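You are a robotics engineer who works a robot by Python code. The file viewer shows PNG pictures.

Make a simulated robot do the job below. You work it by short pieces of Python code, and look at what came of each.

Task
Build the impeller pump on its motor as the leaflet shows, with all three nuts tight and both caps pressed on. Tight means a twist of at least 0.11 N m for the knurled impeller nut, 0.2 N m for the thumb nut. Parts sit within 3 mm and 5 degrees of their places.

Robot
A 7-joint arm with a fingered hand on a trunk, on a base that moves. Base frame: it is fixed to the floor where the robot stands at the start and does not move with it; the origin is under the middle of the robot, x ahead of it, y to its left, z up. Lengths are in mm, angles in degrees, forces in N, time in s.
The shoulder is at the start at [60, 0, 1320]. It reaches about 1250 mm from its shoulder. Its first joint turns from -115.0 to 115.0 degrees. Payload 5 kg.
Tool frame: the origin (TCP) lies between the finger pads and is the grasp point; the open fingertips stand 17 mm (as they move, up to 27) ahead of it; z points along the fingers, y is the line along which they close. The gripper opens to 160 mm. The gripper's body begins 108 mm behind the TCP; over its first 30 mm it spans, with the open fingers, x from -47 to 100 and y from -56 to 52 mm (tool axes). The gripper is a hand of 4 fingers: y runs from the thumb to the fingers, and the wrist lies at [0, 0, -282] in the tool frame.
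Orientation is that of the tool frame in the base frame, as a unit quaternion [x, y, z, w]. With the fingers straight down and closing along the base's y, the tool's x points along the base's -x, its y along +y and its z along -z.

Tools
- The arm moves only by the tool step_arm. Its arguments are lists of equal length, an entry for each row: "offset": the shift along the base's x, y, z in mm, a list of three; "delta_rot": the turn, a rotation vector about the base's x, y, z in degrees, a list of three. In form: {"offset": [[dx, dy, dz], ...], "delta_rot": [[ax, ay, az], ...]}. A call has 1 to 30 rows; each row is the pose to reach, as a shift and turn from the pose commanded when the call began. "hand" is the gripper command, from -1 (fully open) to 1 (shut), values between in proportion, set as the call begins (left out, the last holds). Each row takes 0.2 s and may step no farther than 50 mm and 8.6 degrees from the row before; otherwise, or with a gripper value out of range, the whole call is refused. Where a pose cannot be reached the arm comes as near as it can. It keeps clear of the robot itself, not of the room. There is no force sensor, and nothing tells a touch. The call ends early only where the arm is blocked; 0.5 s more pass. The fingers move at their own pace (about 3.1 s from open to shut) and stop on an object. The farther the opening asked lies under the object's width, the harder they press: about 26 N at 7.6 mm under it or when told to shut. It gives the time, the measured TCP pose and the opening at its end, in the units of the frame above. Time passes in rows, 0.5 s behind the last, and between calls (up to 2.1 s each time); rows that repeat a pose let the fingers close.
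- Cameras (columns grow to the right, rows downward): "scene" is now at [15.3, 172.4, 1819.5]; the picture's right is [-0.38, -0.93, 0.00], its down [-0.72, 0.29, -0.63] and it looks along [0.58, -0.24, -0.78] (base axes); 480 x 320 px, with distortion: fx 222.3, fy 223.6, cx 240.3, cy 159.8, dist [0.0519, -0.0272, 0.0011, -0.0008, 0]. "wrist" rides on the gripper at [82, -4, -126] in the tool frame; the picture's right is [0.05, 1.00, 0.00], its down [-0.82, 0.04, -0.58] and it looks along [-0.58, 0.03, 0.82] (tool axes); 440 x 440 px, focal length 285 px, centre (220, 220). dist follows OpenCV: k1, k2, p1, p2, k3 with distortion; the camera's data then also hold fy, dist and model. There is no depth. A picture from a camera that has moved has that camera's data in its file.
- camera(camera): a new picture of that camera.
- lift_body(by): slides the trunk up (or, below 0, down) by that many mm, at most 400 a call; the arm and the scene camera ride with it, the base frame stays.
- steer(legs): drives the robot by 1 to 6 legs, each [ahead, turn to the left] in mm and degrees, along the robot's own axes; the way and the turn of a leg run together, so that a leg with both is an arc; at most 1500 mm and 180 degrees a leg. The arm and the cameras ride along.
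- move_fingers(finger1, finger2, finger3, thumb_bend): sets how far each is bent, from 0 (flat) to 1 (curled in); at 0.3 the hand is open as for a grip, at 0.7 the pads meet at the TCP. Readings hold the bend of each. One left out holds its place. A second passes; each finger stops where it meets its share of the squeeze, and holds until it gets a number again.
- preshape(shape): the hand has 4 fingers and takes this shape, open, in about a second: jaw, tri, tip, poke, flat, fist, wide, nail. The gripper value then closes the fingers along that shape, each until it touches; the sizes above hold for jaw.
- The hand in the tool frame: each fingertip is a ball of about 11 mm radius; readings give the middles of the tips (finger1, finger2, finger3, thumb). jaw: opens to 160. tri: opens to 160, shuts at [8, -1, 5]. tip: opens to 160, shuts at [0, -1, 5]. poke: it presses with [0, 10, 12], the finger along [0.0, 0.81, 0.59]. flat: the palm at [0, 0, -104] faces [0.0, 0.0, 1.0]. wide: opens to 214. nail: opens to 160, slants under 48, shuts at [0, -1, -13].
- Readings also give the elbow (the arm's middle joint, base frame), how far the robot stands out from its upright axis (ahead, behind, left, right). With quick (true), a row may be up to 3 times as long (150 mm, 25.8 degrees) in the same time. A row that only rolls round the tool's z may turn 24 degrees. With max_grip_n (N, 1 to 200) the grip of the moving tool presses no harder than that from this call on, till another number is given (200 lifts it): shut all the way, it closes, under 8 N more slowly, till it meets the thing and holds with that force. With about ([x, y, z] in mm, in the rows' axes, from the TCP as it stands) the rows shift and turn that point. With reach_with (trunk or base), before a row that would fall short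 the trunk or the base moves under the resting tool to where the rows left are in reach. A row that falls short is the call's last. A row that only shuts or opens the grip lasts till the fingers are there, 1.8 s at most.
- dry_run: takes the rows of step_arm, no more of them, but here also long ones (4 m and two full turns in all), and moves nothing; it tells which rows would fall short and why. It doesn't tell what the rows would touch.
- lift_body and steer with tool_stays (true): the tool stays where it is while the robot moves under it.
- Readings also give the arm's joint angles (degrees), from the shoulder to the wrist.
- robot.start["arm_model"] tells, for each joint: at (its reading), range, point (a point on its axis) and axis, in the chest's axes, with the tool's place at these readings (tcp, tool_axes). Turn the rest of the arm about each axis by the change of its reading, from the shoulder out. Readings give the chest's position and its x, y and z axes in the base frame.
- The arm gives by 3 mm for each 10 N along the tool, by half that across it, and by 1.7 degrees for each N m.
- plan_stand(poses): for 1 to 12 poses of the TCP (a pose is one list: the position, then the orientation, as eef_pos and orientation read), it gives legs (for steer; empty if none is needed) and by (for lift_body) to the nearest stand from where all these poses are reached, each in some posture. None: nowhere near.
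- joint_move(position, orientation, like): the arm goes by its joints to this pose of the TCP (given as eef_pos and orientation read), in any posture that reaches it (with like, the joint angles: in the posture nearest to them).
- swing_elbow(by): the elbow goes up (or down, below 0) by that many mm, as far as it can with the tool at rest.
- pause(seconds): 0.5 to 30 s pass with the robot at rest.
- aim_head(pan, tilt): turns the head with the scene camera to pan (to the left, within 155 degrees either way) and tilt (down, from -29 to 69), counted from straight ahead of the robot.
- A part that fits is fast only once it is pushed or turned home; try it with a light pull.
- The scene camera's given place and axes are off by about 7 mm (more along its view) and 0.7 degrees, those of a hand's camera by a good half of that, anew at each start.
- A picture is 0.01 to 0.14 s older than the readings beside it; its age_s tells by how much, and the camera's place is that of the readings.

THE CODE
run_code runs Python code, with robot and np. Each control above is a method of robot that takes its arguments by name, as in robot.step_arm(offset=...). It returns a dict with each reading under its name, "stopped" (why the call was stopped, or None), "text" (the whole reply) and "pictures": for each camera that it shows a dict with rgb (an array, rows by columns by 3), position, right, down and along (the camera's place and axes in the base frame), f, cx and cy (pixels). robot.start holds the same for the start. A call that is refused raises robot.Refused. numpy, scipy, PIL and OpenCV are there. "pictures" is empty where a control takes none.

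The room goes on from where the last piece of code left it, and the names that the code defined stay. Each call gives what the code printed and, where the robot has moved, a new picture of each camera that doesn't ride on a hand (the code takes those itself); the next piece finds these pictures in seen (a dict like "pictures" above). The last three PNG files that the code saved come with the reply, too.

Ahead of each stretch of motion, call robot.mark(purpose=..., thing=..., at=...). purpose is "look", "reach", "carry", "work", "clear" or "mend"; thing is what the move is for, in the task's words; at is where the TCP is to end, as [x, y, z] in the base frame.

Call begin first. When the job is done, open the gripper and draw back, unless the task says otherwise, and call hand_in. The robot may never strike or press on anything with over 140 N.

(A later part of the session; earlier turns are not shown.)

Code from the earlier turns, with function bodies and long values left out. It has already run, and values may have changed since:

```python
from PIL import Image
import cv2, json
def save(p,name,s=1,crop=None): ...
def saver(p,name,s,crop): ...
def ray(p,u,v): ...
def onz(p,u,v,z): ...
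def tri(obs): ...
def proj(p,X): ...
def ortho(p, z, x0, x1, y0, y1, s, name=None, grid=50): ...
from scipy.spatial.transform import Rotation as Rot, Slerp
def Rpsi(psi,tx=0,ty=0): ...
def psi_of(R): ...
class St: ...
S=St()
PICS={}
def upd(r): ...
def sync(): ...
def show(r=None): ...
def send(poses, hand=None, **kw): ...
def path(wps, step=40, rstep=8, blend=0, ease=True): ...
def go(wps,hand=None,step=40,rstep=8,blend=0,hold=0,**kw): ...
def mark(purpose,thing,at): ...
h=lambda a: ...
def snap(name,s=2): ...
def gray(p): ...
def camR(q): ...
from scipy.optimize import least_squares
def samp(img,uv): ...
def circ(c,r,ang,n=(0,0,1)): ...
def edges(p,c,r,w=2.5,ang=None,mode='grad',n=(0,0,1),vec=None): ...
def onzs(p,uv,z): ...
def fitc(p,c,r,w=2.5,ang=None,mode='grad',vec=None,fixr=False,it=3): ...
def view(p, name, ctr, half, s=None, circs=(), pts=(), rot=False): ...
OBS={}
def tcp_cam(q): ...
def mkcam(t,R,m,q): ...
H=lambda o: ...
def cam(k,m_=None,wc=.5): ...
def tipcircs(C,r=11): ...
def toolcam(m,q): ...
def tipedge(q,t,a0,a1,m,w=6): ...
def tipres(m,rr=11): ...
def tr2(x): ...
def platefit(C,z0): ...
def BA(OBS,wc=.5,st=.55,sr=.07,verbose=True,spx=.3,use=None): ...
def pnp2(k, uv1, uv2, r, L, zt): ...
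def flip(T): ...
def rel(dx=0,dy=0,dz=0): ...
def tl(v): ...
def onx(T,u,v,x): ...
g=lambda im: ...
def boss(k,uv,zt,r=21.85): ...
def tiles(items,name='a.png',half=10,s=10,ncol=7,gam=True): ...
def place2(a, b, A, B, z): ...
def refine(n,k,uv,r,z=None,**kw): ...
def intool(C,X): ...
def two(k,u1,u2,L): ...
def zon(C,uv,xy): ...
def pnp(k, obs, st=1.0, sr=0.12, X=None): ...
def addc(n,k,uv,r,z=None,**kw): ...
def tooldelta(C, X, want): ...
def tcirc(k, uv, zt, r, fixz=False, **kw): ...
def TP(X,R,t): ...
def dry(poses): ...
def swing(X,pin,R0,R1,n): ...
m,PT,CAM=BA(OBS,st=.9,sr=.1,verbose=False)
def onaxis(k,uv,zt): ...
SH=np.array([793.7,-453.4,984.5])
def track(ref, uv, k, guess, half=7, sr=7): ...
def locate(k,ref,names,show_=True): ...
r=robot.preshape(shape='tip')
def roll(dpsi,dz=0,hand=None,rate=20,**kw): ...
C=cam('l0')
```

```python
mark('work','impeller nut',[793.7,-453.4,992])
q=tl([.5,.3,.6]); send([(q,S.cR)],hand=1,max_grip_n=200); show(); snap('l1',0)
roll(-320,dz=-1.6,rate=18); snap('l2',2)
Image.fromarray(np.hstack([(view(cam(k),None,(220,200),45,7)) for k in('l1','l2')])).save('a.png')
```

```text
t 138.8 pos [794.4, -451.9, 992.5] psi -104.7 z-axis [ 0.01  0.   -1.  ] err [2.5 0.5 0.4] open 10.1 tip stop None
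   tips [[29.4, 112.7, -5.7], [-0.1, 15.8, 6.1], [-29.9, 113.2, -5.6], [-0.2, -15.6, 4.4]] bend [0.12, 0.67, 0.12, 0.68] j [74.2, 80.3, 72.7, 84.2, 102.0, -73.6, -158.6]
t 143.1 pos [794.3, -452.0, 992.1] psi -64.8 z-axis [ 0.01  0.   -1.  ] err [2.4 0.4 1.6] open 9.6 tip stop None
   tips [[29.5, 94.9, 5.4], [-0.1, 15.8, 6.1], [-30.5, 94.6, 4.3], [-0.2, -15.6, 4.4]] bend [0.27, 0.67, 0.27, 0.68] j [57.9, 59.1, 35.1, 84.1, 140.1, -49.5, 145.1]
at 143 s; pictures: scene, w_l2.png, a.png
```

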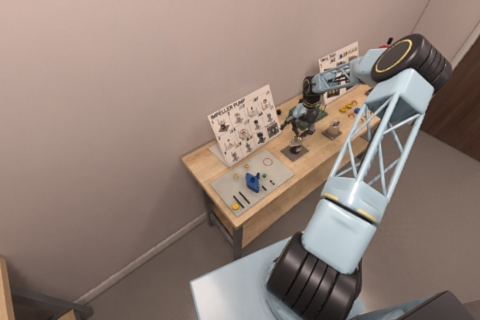

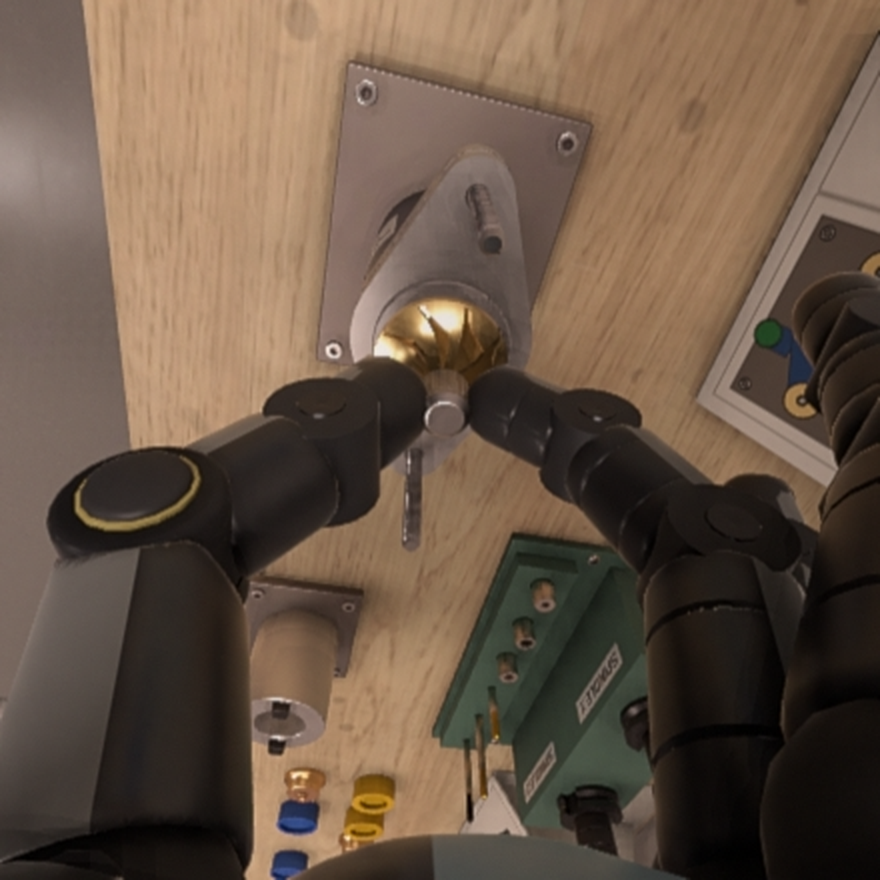

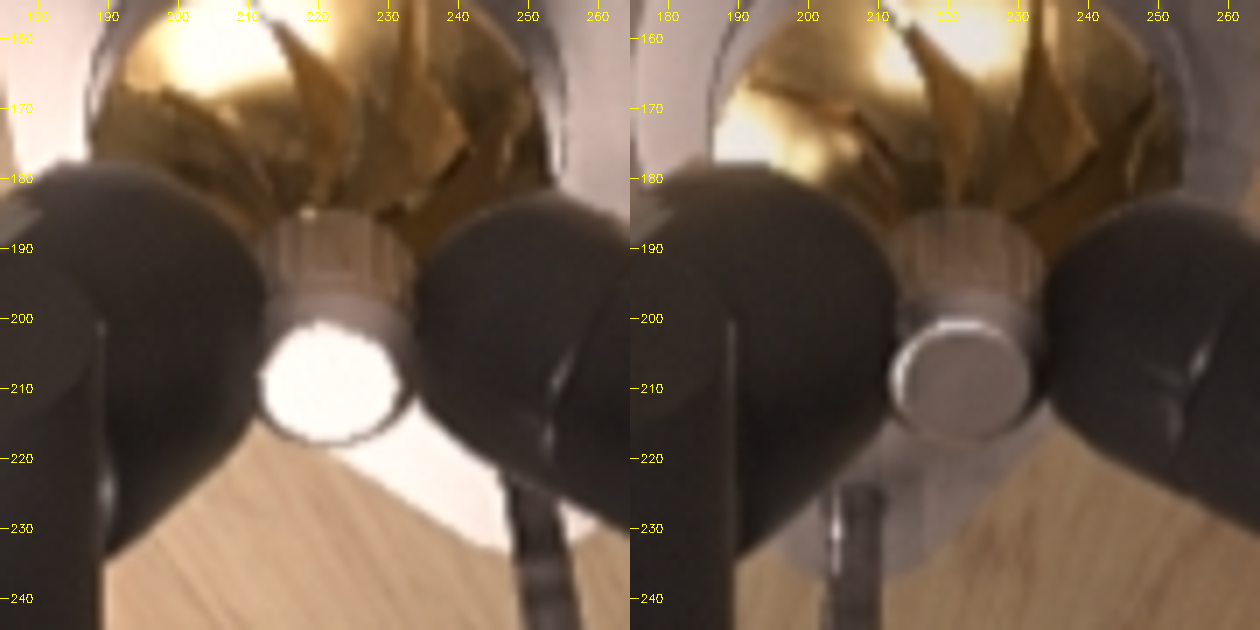

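```python
def picks(k,names,half=8,name='t.png'):
    C=CAM.get(k) or cam(k); it=[(n,k,proj(C,PT[n])[0]) for n in names]; tiles(it,name,half=half,s=int(96/half)); return {n:np.round(u,1) for n,_,u in it}
snap('l2',0)
C=locate('l2','f0',['bs','bs2','gs','os','sR'])
def nutz(k,C,uv,r=4.9):
    c=tcirc(k,uv,-3,r,True); X=zon(C,c[3],SH); return X,c
print(nutz('l2',C,(221.7,209)))
for k in('l0','l1','l2'):
    a=tcirc(k,(221.7,209 if k!='l0' else 206),-2,4.9,True); b=tcirc(k,(221,178),31,20.4,True,ang=range(100,261,4),fixr=True); print(k,a,b)
view(C,'a.png',(220,180),50,9,circs=[(np.r_[SH[:2],961],20.4)])
```

```text
weak bs2 0.6740055680274963
weak os 0.6627787351608276
pnp l2 tcp [ 793.11 -452.01  992.04] d [-0.48  0.08 -0.81  0.07 -0.03  0.06] res [[0.1, 0.2], [0.5, -0.4], [-0.3, -0.0]]
(array([ 794.24, -453.09,  993.16]), (array([-0.21,  0.49, -3.  ]), np.float64(5.22), 0.2, array([221.98, 210.26])))
l0 (array([ 1.83,  0.17, -2.  ]), np.float64(4.89), 0.06, array([221.57, 205.83])) (array([-0.37,  0.83, 31.  ]), 20.4, 0.16, array([222.08, 179.71]))
l1 (array([-0.41,  0.27, -2.  ]), np.float64(5.02), 0.06, array([221.51, 209.49])) (array([-1.47, -0.37, 31.  ]), 20.4, 0.11, array([220.03, 181.22]))
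l2 (array([-0.87,  0.52, -2.  ]), np.float64(5.25), 0.21, array([221.95, 210.25])) (array([-1.69, -0.64, 31.  ]), 20.4, 0.26, array([219.57, 181.52]))
at 143 s; pictures: t.png, a.png
```

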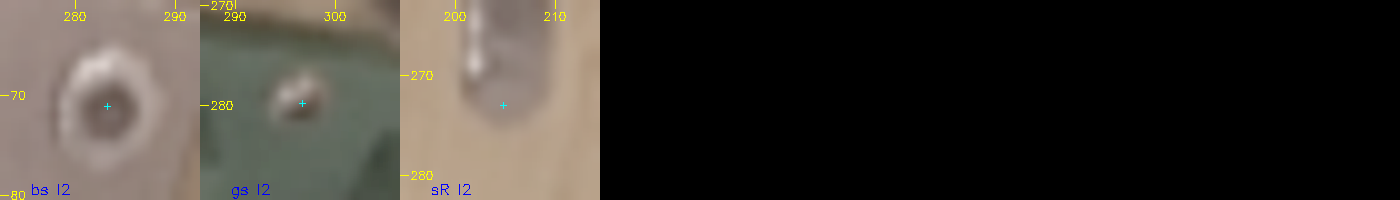

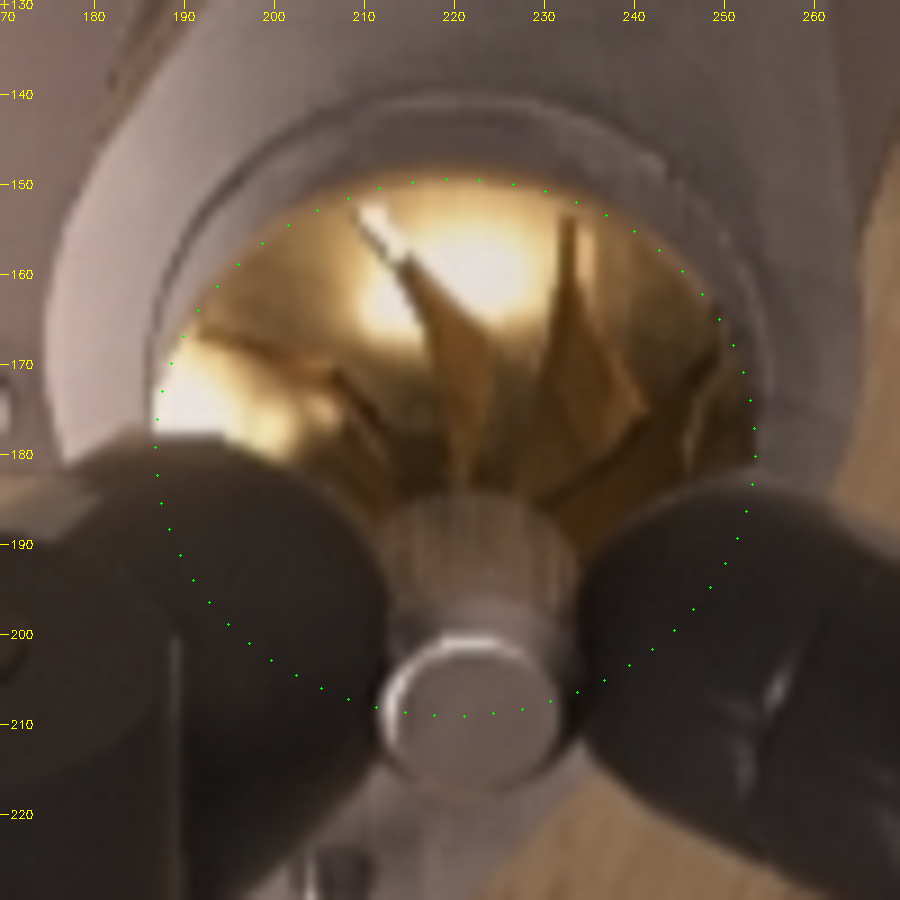

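```python
def blob(k,uv,r=2.2,n=None):
    C=cam(k); c,rr,e,_=fitc(C,onz(C,*uv,PT[n][2]),r,w=1.5); return proj(C,c)[0]
for k in('l1','l2'):
    C=cam(k); ob={n:blob(k,proj(C,PT[n])[0],2.2,n) for n in('bs','bs2','sR')}
    if k=='l2': ob['sL']=blob(k,proj(C,PT['sL'])[0],2.1,'sL')
    for n in('gs','os'): ob[n]=track('f0',OBS[n]['f0'],k,proj(C,PT[n])[0],half=3,sr=4)[0]
    tiles([(n,k,u) for n,u in ob.items()],k+'.png',half=10,s=10); pnp(k,ob)
```

```text
pnp l1 tcp [ 793.35 -452.35  992.43] d [-0.51 -0.09 -0.12 -0.    0.08  0.11] res [[0.1, -0.2], [-0.4, 0.5], [0.0, -0.1], [-0.2, 0.1], [0.6, -0.1]]
pnp l2 tcp [ 793.1  -452.53  992.66] d [-0.49 -0.43 -0.2   0.31  0.03  0.15] res [[0.0, -0.1], [-0.2, 0.0], [-0.2, 0.1], [0.0, 0.0], [-0.0, -0.0], [0.9, -0.3]]
at 143 s; pictures: l1.png, l2.png
```

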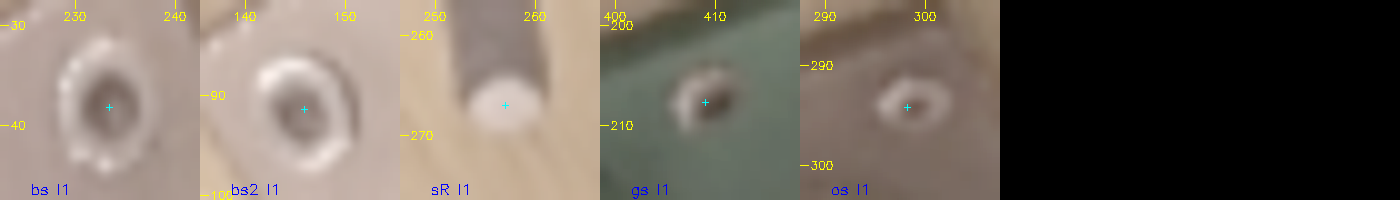

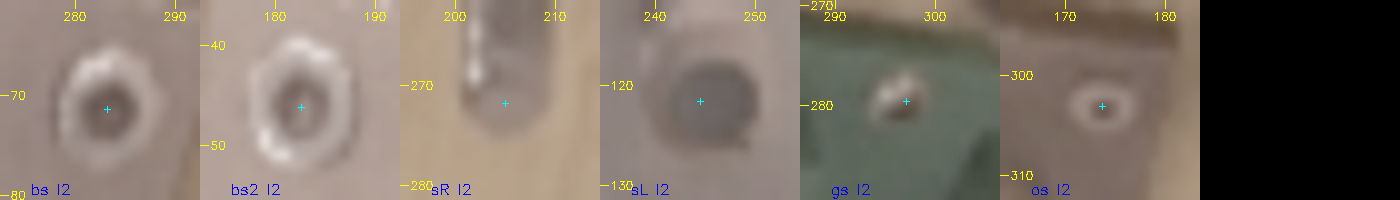

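```python
def windback(dpsi,hand,hop=5,dz=0,rate=22,a0=50,a1=35):
    n=int(np.ceil(abs(dpsi)/rate)); w=np.ones(n+1); w[0]=.6; w[-1]=.4; ts=np.cumsum(w)/w.sum(); T=abs(dpsi)
    z=[dz*t+hop*min(1,t*T/a0,(1-t)*T/a1) for t in ts]
    r=robot.step_arm(offset=[[0.,0.,0.]],delta_rot=[[0.,0.,0.]],hand=float(hand)); 
    r=robot.step_arm(offset=[[0.,0.,float(v)] for v in z],delta_rot=[[0.,0.,float(dpsi*t)] for t in ts]); upd(r)
    S.psi+=dpsi; S.cp=S.cp+[0,0,dz]; S.cR=Rot.from_rotvec([0,0,np.radians(dpsi)])*S.cR
    if r['stopped']: print('STOPPED',r['text'])
    show()
windback(320,H(20),dz=1.0); snap('l3',0)
Image.fromarray(np.hstack([(view(cam(k),None,(221,180),45,7)) for k in('l0','l3')])).save('a.png')
def nutgap(k):
    a=tcirc(k,(221.5,207),-2,4.9,True); b=tcirc(k,(221,178),31,20.4,True,ang=range(100,261,4),fixr=True); return a[3],b[3],a[3]-b[3]
print(nutgap('l0'),nutgap('l3'))
```

```text
Traceback (most recent call last):
  File "code108", line 10, in <module>
    windback(320,H(20),dz=1.0); snap('l3',0)
    ~~~~~~~~^^^^^^^^^^^^^^^^^^
  File "code108", line 6, in windback
    r=robot.step_arm(offset=[[0.,0.,float(v)] for v in z],delta_rot=[[0.,0.,float(dpsi*t)] for t in ts]); upd(r)
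Refused: row 2 steps farther than a row can; nothing moved
at 145 s; pictures: scene
```

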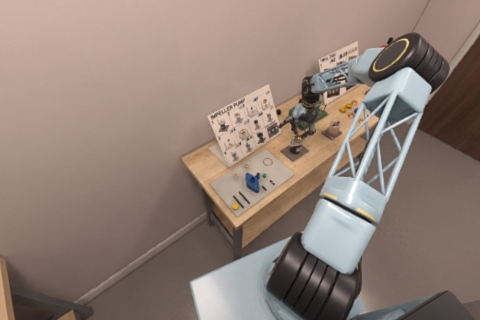

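```python
def windback(dpsi,hand,hop=4.5,dz=0,rate=22):
    n=int(np.ceil(abs(dpsi)/rate)); w=np.r_[.35,.7,np.ones(n-2),.6,.35,.15]; ts=np.cumsum(w)/w.sum(); N=len(ts)
    z=[min(1.25*(i+1),hop,dz+1.25*(N-1-i)) for i in range(N)]
    if hand is not None: robot.step_arm(offset=[[0.,0.,0.]],delta_rot=[[0.,0.,0.]],hand=float(hand))
    r=robot.step_arm(offset=[[0.,0.,float(v)] for v in z],delta_rot=[[0.,0.,float(dpsi*t)] for t in ts]); upd(r)
    S.psi+=dpsi; S.cp=S.cp+[0,0,dz]; S.cR=Rot.from_rotvec([0,0,np.radians(dpsi)])*S.cR
    if r['stopped']: print('STOPPED',r['text'])
    show()
windback(320,None,hop=5.5,dz=1.0); snap('l3',0)
Image.fromarray(np.hstack([(view(cam(k),None,(221,180),45,7)) for k in('l0','l3')])).save('a.png')
def nutgap(k):
    a=tcirc(k,(221.5,207),-2,4.9,True); b=tcirc(k,(221,178),31,20.4,True,ang=range(100,261,4),fixr=True); return a[3],b[3],a[3]-b[3]
print(nutgap('l0'),nutgap('l3'))
```

```text
t 149.1 pos [791.9, -452.2, 992.5] psi -104.4 z-axis [ 0.    0.01 -1.  ] err [-0.   0.2  1. ] open 20.7 tip stop None
   tips [[29.7, 123.6, -15.2], [0.4, 20.7, 6.4], [-30.3, 125.0, -14.5], [-0.1, -23.6, 4.3]] bend [0.02, 0.65, 0.01, 0.65] j [74.2, 80.6, 72.9, 83.9, 101.8, -74.2, -159.0]
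(array([221.57, 205.83]), array([222.08, 179.71]), array([-0.51, 26.13])) (array([222.63, 208.83]), array([221.59, 181.68]), array([ 1.04, 27.15]))
at 149 s; pictures: scene, a.png
```

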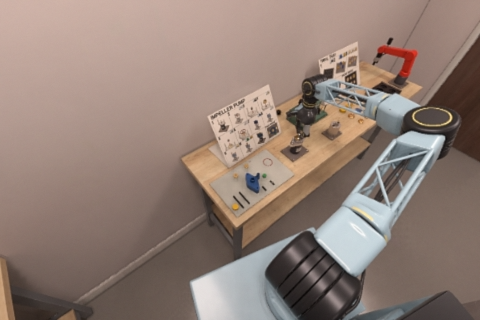

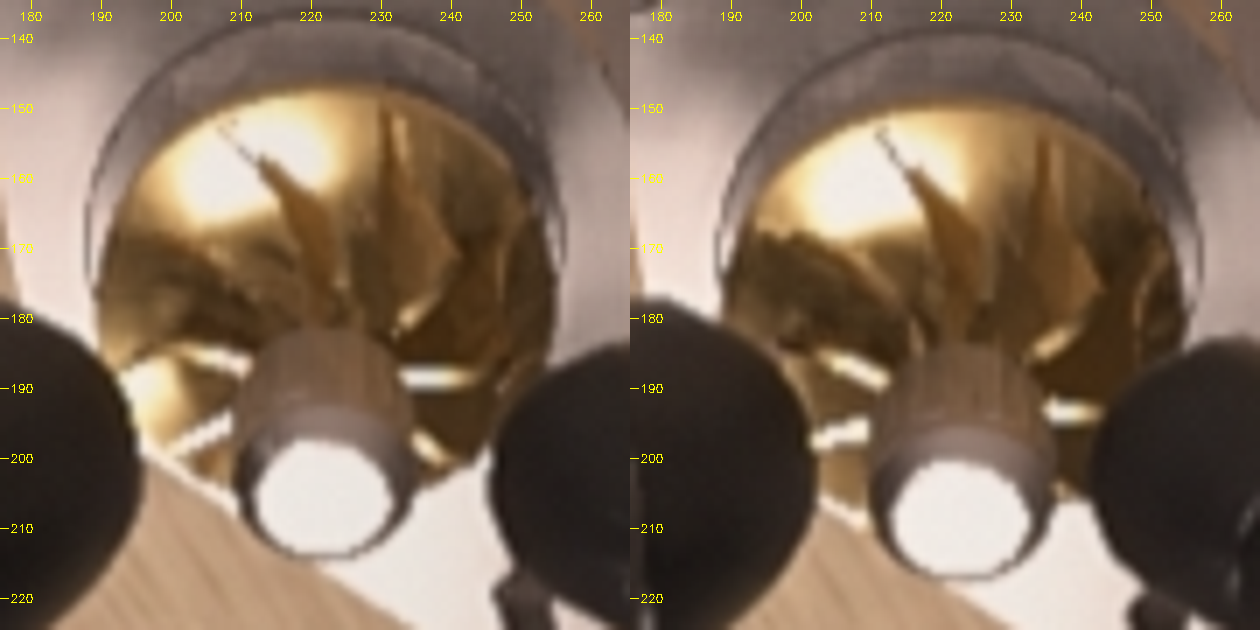

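```python
def stroke(k,push=-2.0,dpsi=-320,d=(0,0,0)):
    send([(tl(d),S.cR)],hand=1); snap(k+'a',0)
    roll(dpsi,dz=push,rate=20); snap(k+'b',0)
stroke('l4',-2.3,d=(0,.3,.3))
Image.fromarray(np.hstack([(view(cam(k),None,(221,180),45,5)) for k in('l2','l4a','l4b')])).save('a.png')
```

```text
t 154.5 pos [793.4, -452.6, 993.4] psi -64.9 z-axis [ 0.01  0.01 -1.  ] err [ 1.2 -0.1  4.5] open 8.1 tip stop None
   tips [[30.1, 95.4, 4.0], [-0.1, 14.7, 7.6], [-30.0, 95.0, 3.6], [0.1, -17.3, 4.1]] bend [0.27, 0.68, 0.27, 0.67] j [55.9, 58.0, 31.4, 84.0, 144.9, -47.8, 142.1]
at 154 s; pictures: scene, a.png
```

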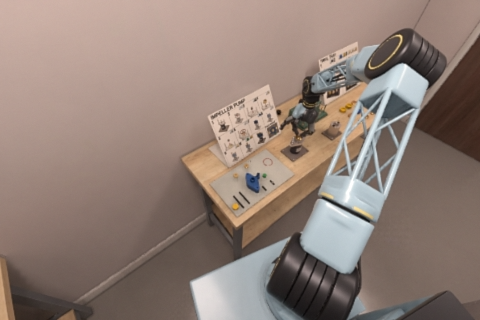

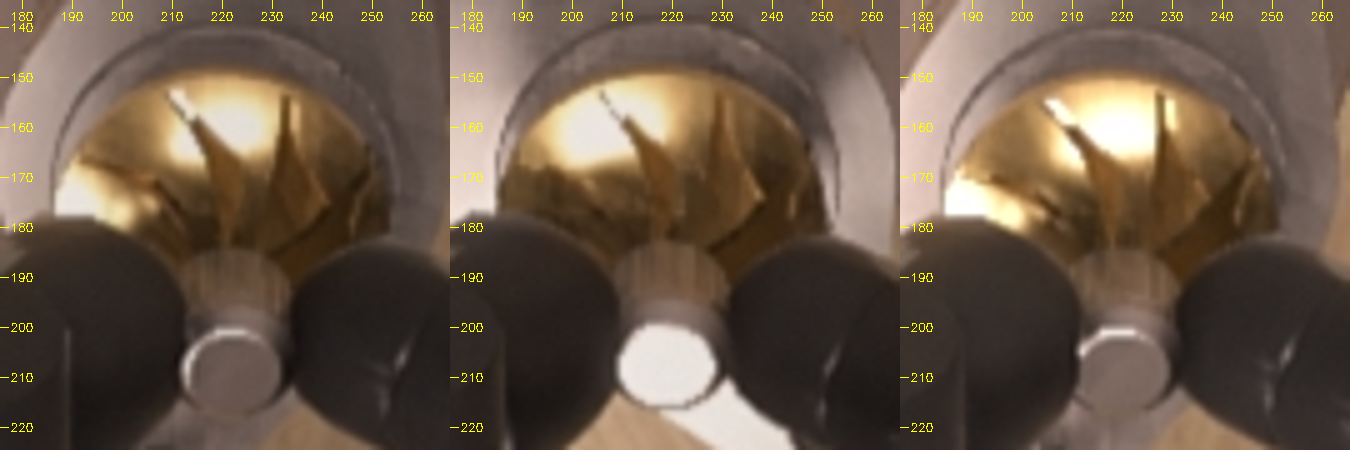

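```python
go([(rel(dz=6.5),S.cR)],step=2.2); snap('l5',0)
Image.fromarray(np.hstack([(view(cam(k),None,(221,180),45,7)) for k in('l4b','l5')])).save('a.png')
```

```text
t 155.3 pos [793.3, -452.7, 993.9] psi -64.8 z-axis [ 0.01  0.01 -1.  ] err [ 1.1 -0.2 -1.5] open 7.8 tip stop None
   tips [[30.1, 95.4, 4.0], [-0.1, 14.7, 7.6], [-30.0, 95.0, 3.6], [0.1, -17.3, 4.1]] bend [0.27, 0.68, 0.27, 0.67] j [55.8, 57.9, 31.3, 84.0, 144.9, -48.1, 142.1]
at 155 s; pictures: scene, a.png
```

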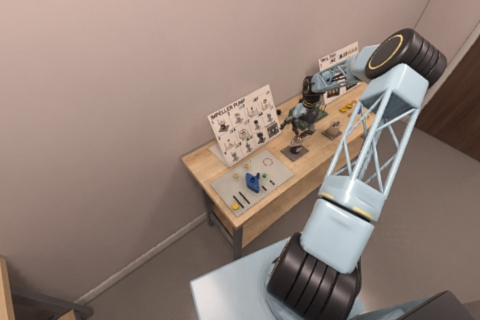

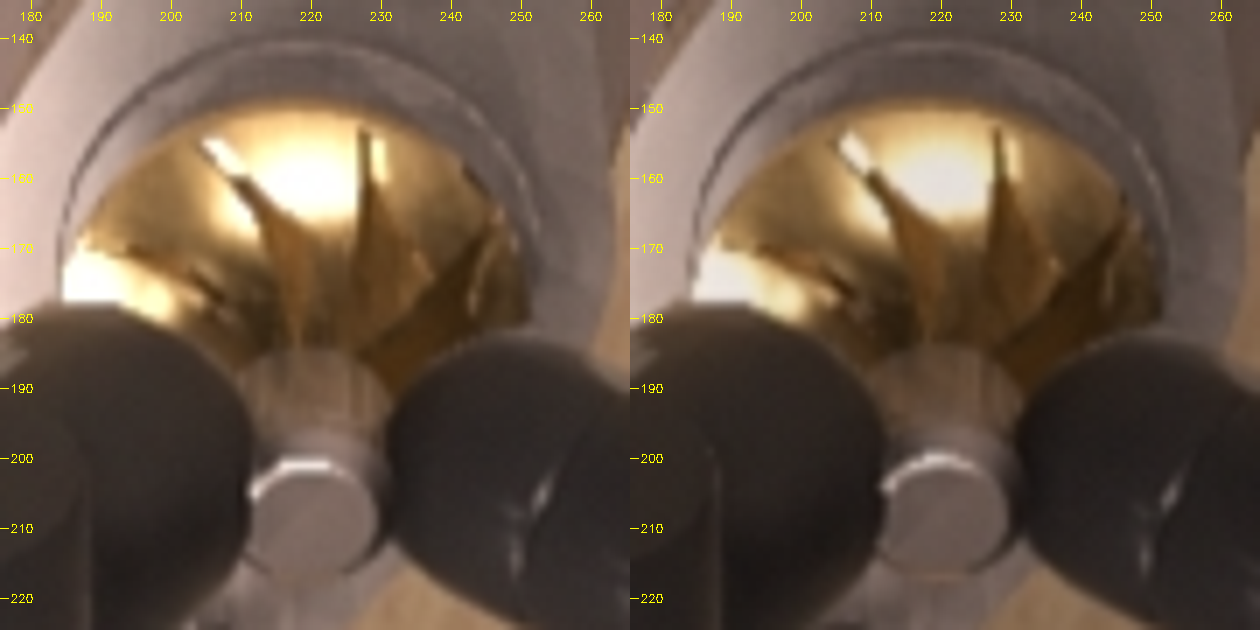

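```python
def trk(ref,k,uv,half,sr=5,hx=None):
    hx=hx or half
    A=cv2.getRectSubPix(gray(PICS[ref]),(2*hx+1,2*half+1),(float(uv[0]),float(uv[1])))
    B=cv2.getRectSubPix(gray(PICS[k]),(2*(hx+sr)+1,2*(half+sr)+1),(float(uv[0]),float(uv[1])))
    A=cv2.resize(A,None,fx=10,fy=10,interpolation=cv2.INTER_CUBIC);B=cv2.resize(B,None,fx=10,fy=10,interpolation=cv2.INTER_CUBIC)
    Rr=cv2.matchTemplate(B,A,cv2.TM_CCOEFF_NORMED); _,v,_,l=cv2.minMaxLoc(Rr); return np.array(l)/10-sr,round(v,2)
def relpose(ref,k,marks):
    # marks: (pixel in ref, height); gives camera of k consistent with CAM[ref]
    C=CAM[ref]; X={};ob={}
    for i,(uv,z,hf) in enumerate(marks):
        d,v=trk(ref,k,uv,hf); X[i]=onz(C,*uv,z); ob[i]=np.array(uv)+d
    P=np.array(list(X.values()));U=np.array(list(ob.values()))
    mk=lambda d:mkcam(C['tcp']+d[:3],Rot.from_rotvec(np.radians(d[3:]))*C['R'],m,PICS[k])
    o=least_squares(lambda d:np.r_[((proj(mk(d),P)-U)/.1).ravel(),d[:3]/3,d[3:]/.5],np.zeros(6),loss='soft_l1'); CAM[k]=mk(o.x); print(k,'d',o.x,np.abs(proj(CAM[k],P)-U).max()); return CAM[k]
mk2=[((283,71),861,9),((182.5,46),861,9),((244.5,121.5),994.5,8),((205,272),994.5,7),((297,279.5),861,8),((173.5,303),850,8),((383,166),885,10),((166.5,175),861,6),((241,80),947,12)]
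for k in('l4b','l5'):
    C=relpose('l2',k,mk2); d,v=trk('l2',k,(221.7,204),7); X=onz(CAM['l2'],221.7,209.3,992.6); print(d,v,zon(C,np.array([221.7,209.3])+d,X)-X)
def big(k,c,h,s):
    im=view(PICS[k],None,c,h,s).astype(float); im=(im-50)*2.6; return np.clip(im,0,255).astype(np.uint8)
Image.fromarray(np.vstack([np.hstack([big(k,(220,193),14,16) for k in ks]) for ks in(('l1','l2','l3'),('l4a','l4b','l5'))])).save('a.png')
```

```text
l4b d [ 0.78  1.05  0.32 -0.17 -0.27 -0.12] 0.5159444740298795
[-2.4  0. ] 0.98 [-0.06 -0.03 -0.52]
l5 d [ 0.78  0.84  0.58  0.07 -0.05 -0.4 ] 0.31690213347638974
[-1.9 -0.7] 0.96 [ 0.08  0.04 -0.67]
at 155 s; pictures: a.png
```

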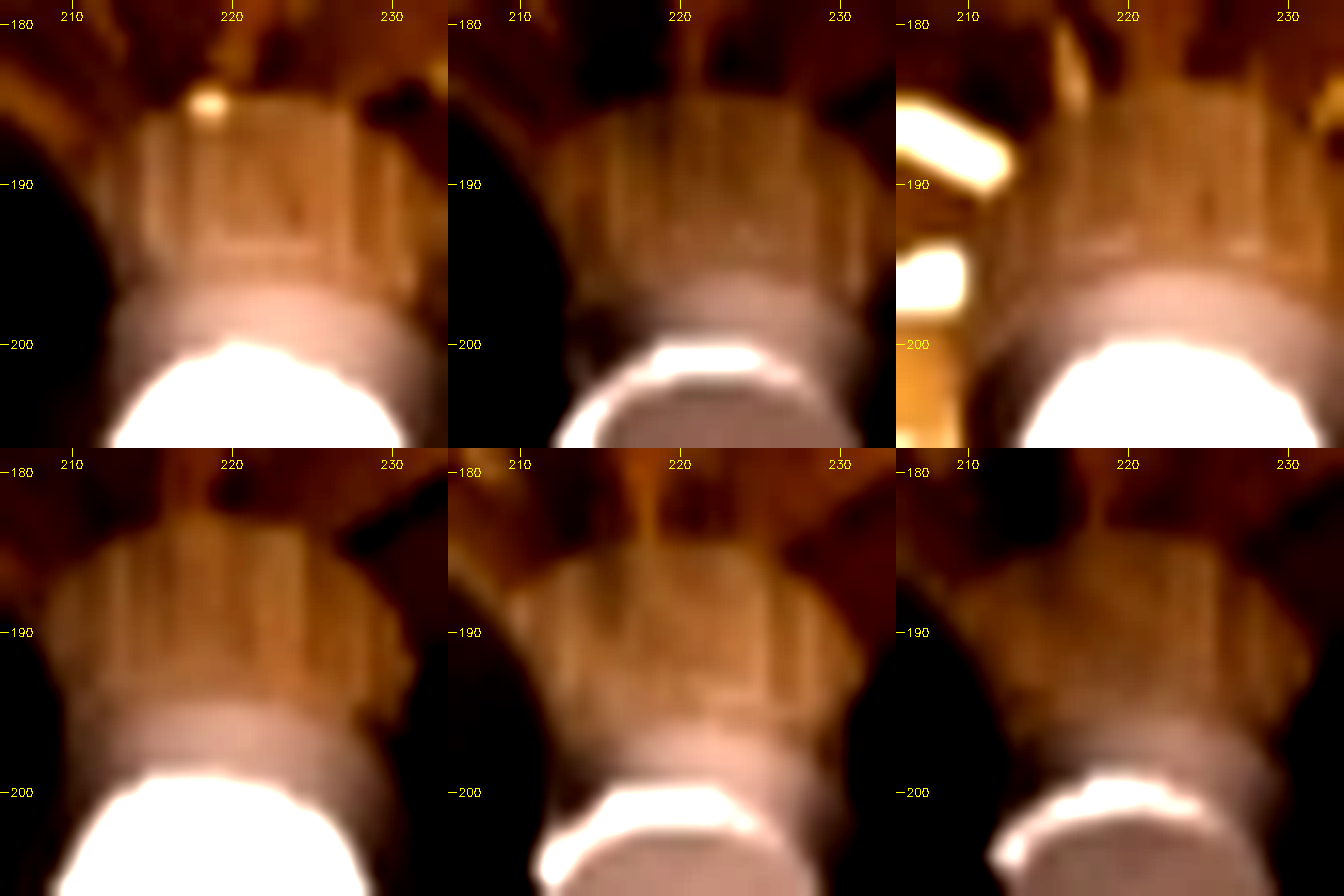

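```python
def cycle(k,zc,push=-1.2,hop=4.5,op=20):
    windback(320,H(op),hop=max(hop+zc-S.cp[2],0),dz=zc-S.cp[2]); stroke(k,push)
def nutdrop(k):
    C=relpose('l2',k,mk2); d,v=trk('l2',k,(221.7,204),7); X=onz(CAM['l2'],221.7,209.3,992.6); print('nut',d,v,zon(C,np.array([221.7,209.3])+d,X)-X,'psi',psi_of(C['R'])-psi_of(CAM['l2']['R']))
cycle('l6',992.3); nutdrop('l6b')
Image.fromarray(np.hstack([view(PICS[k],None,(220,190),40,8) for k in('l6a','l6b')])).save('a.png')
```

```text
t 161.4 pos [793.5, -452.8, 992.0] psi -104.4 z-axis [ 0.  0. -1.] err [ 1.3 -0.3 -0.3] open 20.1 tip stop None
   tips [[31.1, 121.8, -12.0], [0.4, 21.0, 6.6], [-29.0, 124.2, -15.6], [-0.1, -23.7, 3.2]] bend [0.03, 0.65, 0.02, 0.65] j [73.8, 79.9, 72.0, 83.7, 102.6, -73.5, -159.1]
t 166.8 pos [792.9, -452.3, 992.6] psi -64.9 z-axis [ 0.    0.01 -1.  ] err [0.7 0.2 1.5] open 8.3 tip stop None
   tips [[29.9, 95.3, 3.4], [-0.2, 14.8, 6.5], [-29.9, 98.9, 2.8], [-0.5, -17.2, 3.6]] bend [0.27, 0.68, 0.23, 0.67] j [54.4, 57.3, 29.0, 83.8, 147.3, -47.6, 140.6]
l6b d [0.1  1.42 0.52 0.02 0.05 0.09] 0.1884648398115587
nut [-1.4  0.1] 0.97 [ 0.05  0.03 -1.24] psi 0.09223784926449241
at 167 s; pictures: scene, a.png
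```

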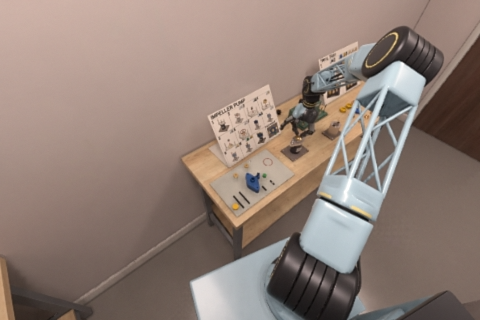

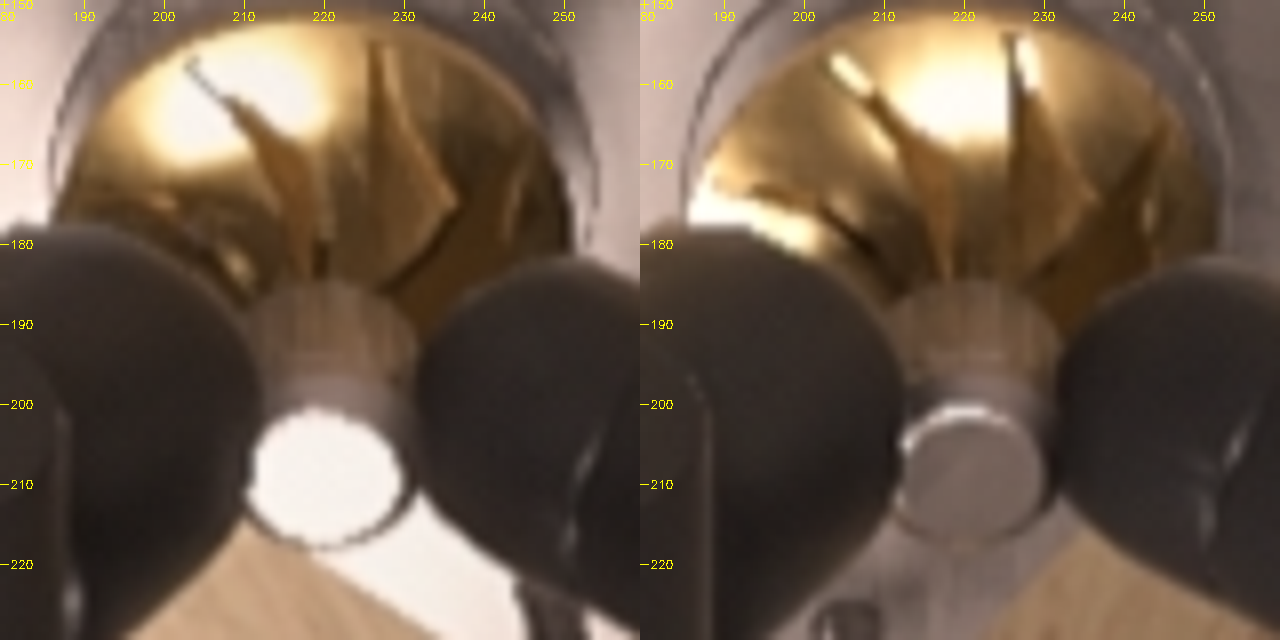

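```python
def prof(k,u0,u1,v0,v1):
    G=np.asarray(PICS[k]['rgb']).astype(float)[v0:v1,u0:u1].mean((1,2)); return G/np.asarray(PICS[k]['rgb']).astype(float).mean()
import matplotlib; matplotlib.use('Agg'); import matplotlib.pyplot as plt
Image.fromarray(np.hstack([view(PICS[k],None,(220,178),45,8)[:,230:-230] for k in('l2','l4b','l5','l6b')])).save('a.png')
for k in('l4b','l5','l6b'): print(k,[trk('l2',k,uv,hf,hx=hx) for uv,hf,hx in(((220,141),4,18),((220,150),4,14),((221.5,185),3,9),((221.7,204),7,7))])
```

```text
Traceback (most recent call last):
  File "code114", line 4, in <module>
    import matplotlib; matplotlib.use('Agg'); import matplotlib.pyplot as plt
    ^^^^^^^^^^^^^^^^^
ModuleNotFoundError: No module named 'matplotlib'
at 167 s; pictures: none, as the robot has not moved
```

```python
Image.fromarray(np.hstack([view(PICS[k],None,(220,178),45,10)[:,290:-290] for k in('l2','l4b','l5','l6b')])).save('a.png')
for k in('l4b','l5','l6b'): print(k,[trk('l2',k,uv,hf,hx=hx) for uv,hf,hx in(((220,141),4,18),((220,150),4,14),((221.5,185),3,9),((221.7,204),7,7))])
```

```text
l4b [(array([-2.1,  0.6]), 0.96), (array([-1.7,  0.3]), 0.95), (array([-2.7,  0. ]), 0.98), (array([-2.4,  0. ]), 0.98)]
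l5 [(array([-1.8,  0.5]), 0.96), (array([-3.1,  0.3]), 0.96), (array([-2.3, -0.3]), 0.96), (array([-1.9, -0.7]), 0.96)]
l6b [(array([-1.2,  2. ]), 0.95), (array([-0.5,  1.7]), 0.95), (array([-2.6,  0.6]), 0.89), (array([-1.4,  0.1]), 0.97)]
at 167 s; pictures: a.png
```

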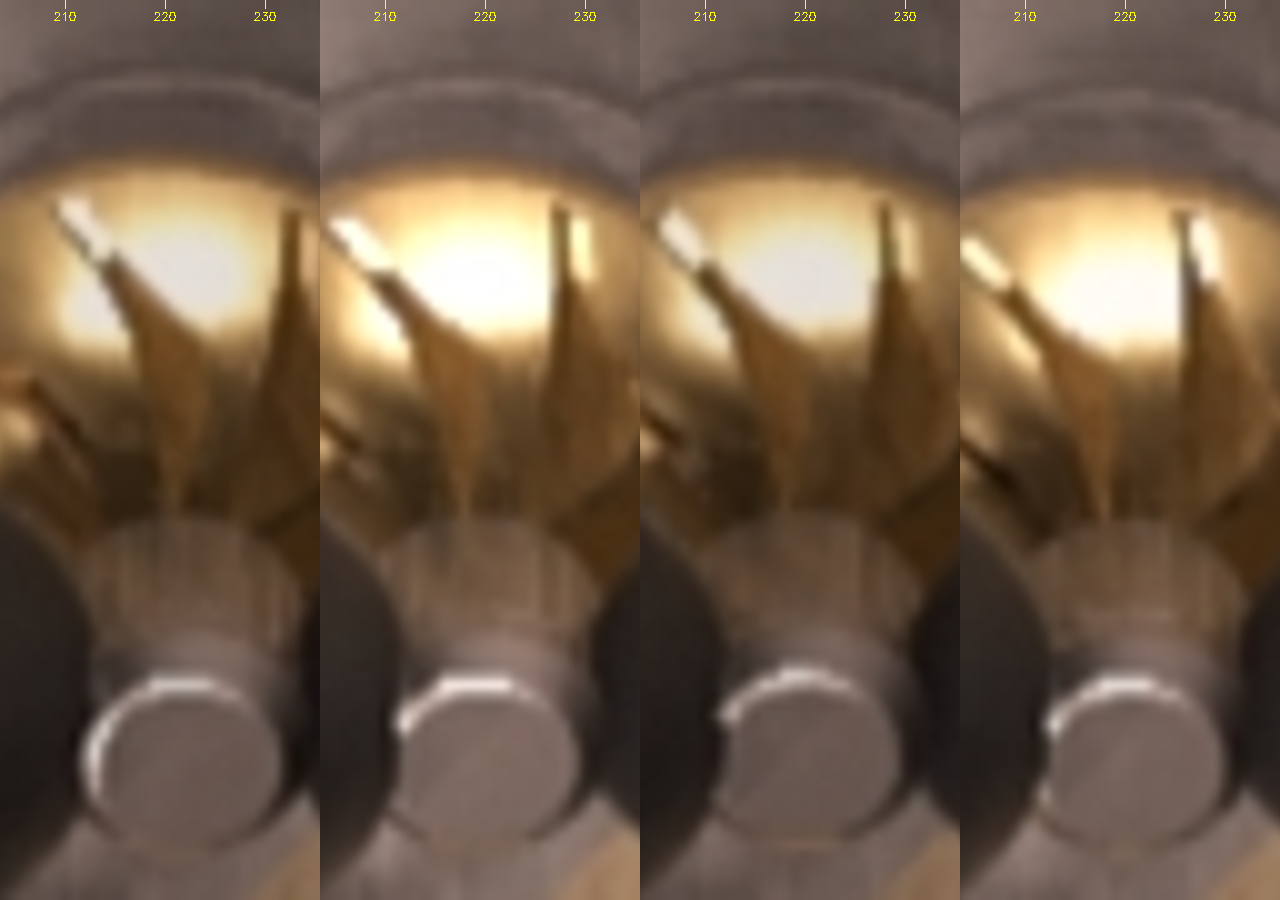

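```python
def nutdrop(k):
    C=relpose('l2',k,mk2); d,v=trk('l2',k,(221.7,204),7); X=onz(CAM['l2'],221.7,209.3,992.6); print('nut',d,v,zon(C,np.array([221.7,209.3])+d,X)-X,'psi',psi_of(C['R'])-psi_of(CAM['l2']['R']))
    print([trk('l2',k,uv,hf,hx=hx) for uv,hf,hx in(((220,141),4,18),((221.5,185),3,9),((190,185),10,14),((252,190),10,14))])
cycle('l7',992.0); nutdrop('l7b')
Image.fromarray(np.hstack([view(PICS[k],None,(220,180),45,7) for k in('l7a','l7b')])).save('a.png')
```

```text
t 172.6 pos [793.9, -454.2, 992.5] psi -104.2 z-axis [ 0.    0.01 -1.  ] err [ 1.7 -1.7  0.5] open 19.8 tip stop None
   tips [[31.0, 123.8, -14.2], [-0.1, 21.1, 7.0], [-30.1, 121.7, -12.7], [0.2, -22.8, 4.0]] bend [0.02, 0.65, 0.02, 0.65] j [73.6, 79.2, 71.3, 83.7, 103.6, -72.9, -159.6]
t 177.8 pos [792.3, -452.8, 993.5] psi -64.6 z-axis [ 0.01  0.01 -1.  ] err [ 0.1 -0.3  2.7] open 8.7 tip stop None
   tips [[30.6, 95.1, 4.2], [-0.4, 14.6, 6.3], [-30.1, 95.4, 5.0], [0.4, -17.8, 4.8]] bend [0.27, 0.68, 0.27, 0.67] j [54.2, 57.2, 28.8, 83.9, 147.5, -47.2, 140.3]
l7b d [ 0.46  1.47  0.41 -0.1   0.09  0.55] 0.27903657761984846
nut [-2.1 -0.8] 0.95 [ 0.04  0.02 -2.02] psi 0.5502904714000181
[(array([-1.6,  1.6]), 0.94), (array([-2.7, -0.1]), 0.8), (array([-1.9,  0.7]), 0.92), (array([-2. , -0.4]), 0.99)]
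at 178 s; pictures: scene, a.png
```

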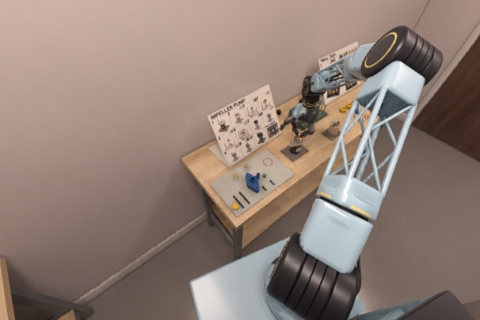

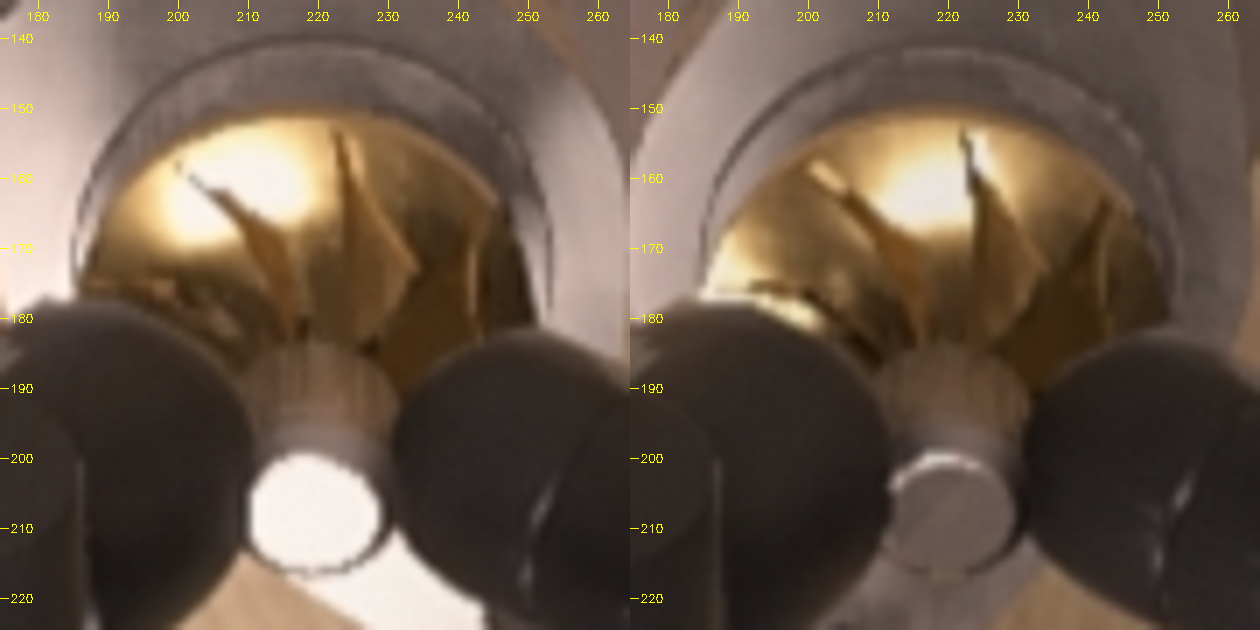

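```python
print([l for l in S.r['text'].split('\n') if 'allow' in l])
roll(-30,dz=.8,rate=8); snap('l8',0)
C=locate('l8','f0',['bs','gs','sR'],False); print(psi_of(cam('l8')['R']),[psi_of(cam(k)['R']) for k in('l2','l4b','l6b','l7b')])
print([trk('l2','l8',uv,hf,hx=hx) for uv,hf,hx in(((190,185),10,14),((252,190),10,14))])
Image.fromarray(np.vstack([np.hstack([view(PICS[k],None,(220,180),45,5) for k in('l7a','l7b','l8')]),np.hstack([big(k,(220,193),15,15) for k in('l7a','l7b','l8')])])).save('a.png')
```

```text
["joints allow a turn about the tool's z of: [40.0, -330.0]"]
t 179.1 pos [793.7, -452.1, 993.1] psi -94.8 z-axis [ 0.01  0.   -1.  ] err [1.5 0.4 1.5] open 8.7 tip stop None
   tips [[30.6, 95.1, 4.2], [-0.4, 14.6, 6.3], [-30.1, 95.4, 5.0], [0.4, -17.8, 4.8]] bend [0.27, 0.68, 0.27, 0.67] j [50.1, 55.4, 22.0, 84.4, 154.8, -44.6, 166.0]
weak bs 0.6647348403930664
pnp l8 tcp [ 794.71 -451.86  992.67] d [0.62 0.52 0.33 0.06 0.   0.11] res [[0.1, -0.4], [-0.0, 0.1]]
-94.85225760760989 [np.float64(-64.8154527923257), np.float64(-64.91847032805005), np.float64(-64.85647828704211), np.float64(-64.53545964444399)]
[(array([3.4, 4.6]), 0.79), (array([-3.2, -1. ]), 0.92)]
at 179 s; pictures: scene, a.png
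```

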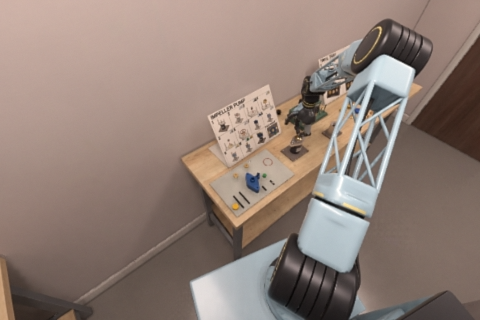

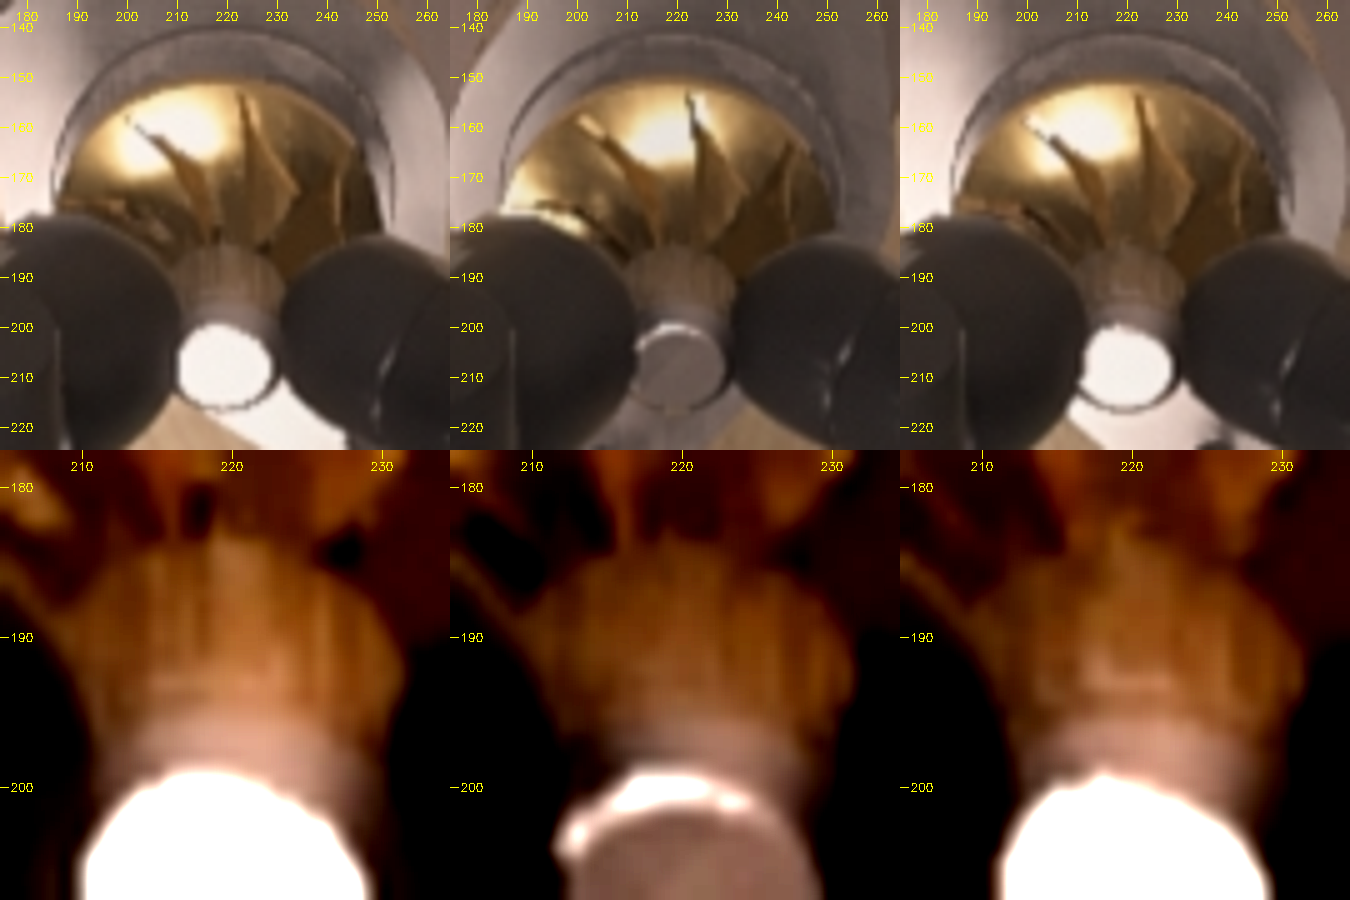

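```python
windback(350,H(20),hop=4.5,dz=992.0-S.cp[2])
send([(tl((0,.3,.3)),S.cR)],hand=1); snap('m0',0)
def lag(k): return round((psi_of(cam(k)['R'])-S.psi+180)%360-180,2)
print(lag('m0'))
roll(-150,dz=-.5,rate=18); snap('m1',0); print(lag('m1'))
Image.fromarray(np.hstack([view(PICS[k],None,(220,180),45,7) for k in('m0','m1')])).save('a.png')
```

```text
t 185.3 pos [792.4, -453.9, 992.5] psi -104.4 z-axis [ 0.  0. -1.] err [ 0.2 -1.4  0.5] open 21.5 tip stop None
   tips [[30.7, 124.7, -14.4], [-0.2, 21.1, 6.4], [-30.0, 123.6, -14.0], [-0.2, -22.5, 4.3]] bend [0.01, 0.65, 0.02, 0.64] j [74.2, 80.7, 73.3, 83.8, 101.7, -74.6, -159.0]
-0.07
t 189.3 pos [793.1, -451.4, 994.0] psi 105.8 z-axis [-0.01 -0.   -1.  ] err [0.6 1.1 2.8] open 9.2 tip stop None
   tips [[30.0, 93.7, 4.6], [-0.2, 14.7, 6.8], [-30.2, 103.0, 0.4], [-0.3, -16.4, 3.2]] bend [0.27, 0.68, 0.18, 0.67] j [70.4, 72.8, 62.2, 83.6, 112.1, -66.5, -11.6]
0.21
at 189 s; pictures: scene, a.png
```

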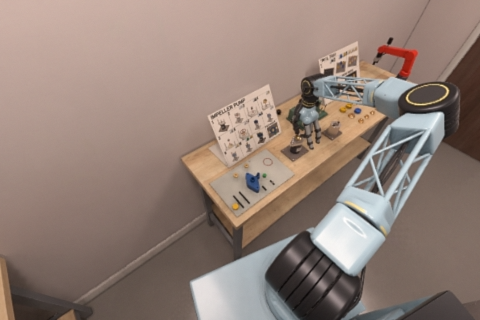

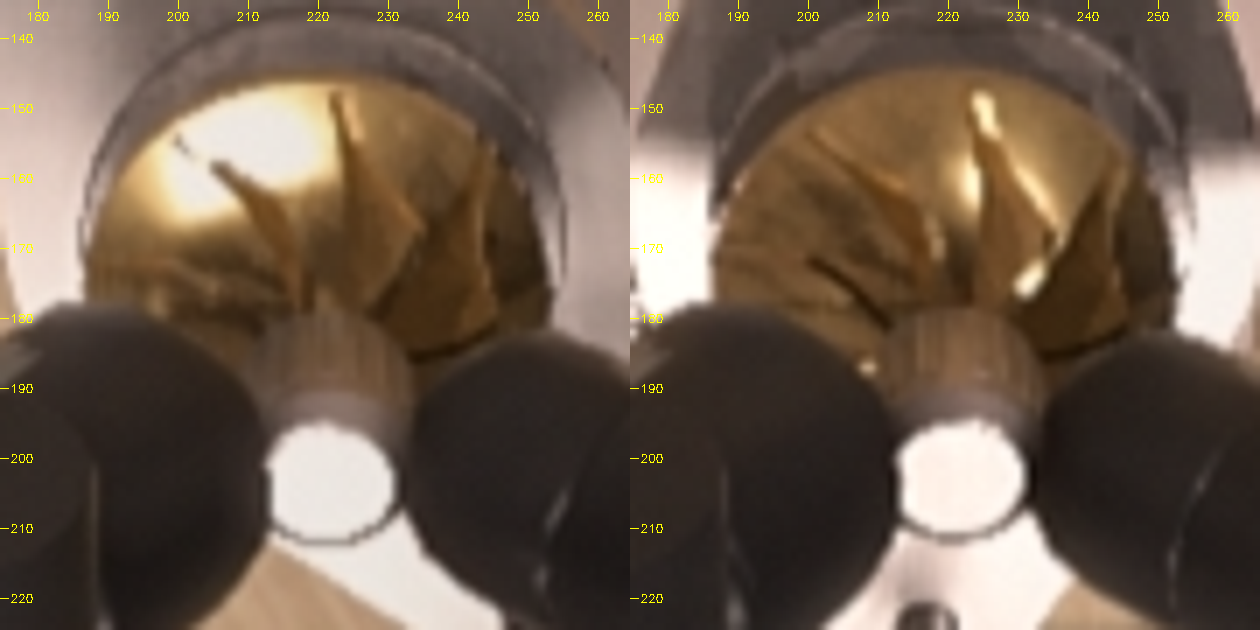

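```python
roll(-170,dz=-.3,rate=18); snap('m2',0); print(lag('m2')); nutdrop('m2')
Image.fromarray(np.hstack([view(PICS[k],None,(220,180),45,7) for k in('l7b','m2')])).save('a.png')
```

```text
t 192.0 pos [794.4, -457.1, 993.1] psi -64.6 z-axis [ 0.01  0.01 -1.  ] err [ 1.9 -4.6  2.2] open 8.5 tip stop None
   tips [[30.0, 93.7, 4.6], [0.0, 15.7, 6.4], [-30.2, 103.0, 0.4], [-0.6, -16.1, 4.7]] bend [0.27, 0.67, 0.18, 0.68] j [59.8, 60.4, 38.3, 83.6, 137.1, -50.7, 146.2]
-0.01
m2 d [-0.03 -2.21  0.47 -0.2  -0.99  0.  ] 9.07262716136276
nut [-5. -5.] 0.31 [-3.19 -1.79 -1.51] psi 0.0003911037672423845
[(array([-4., -5.]), 0.62), (array([-2.6, -5. ]), 0.67), (array([-1.3, -0.1]), 0.93), (array([-0.2, -0.7]), 0.98)]
at 192 s; pictures: scene, a.png
```

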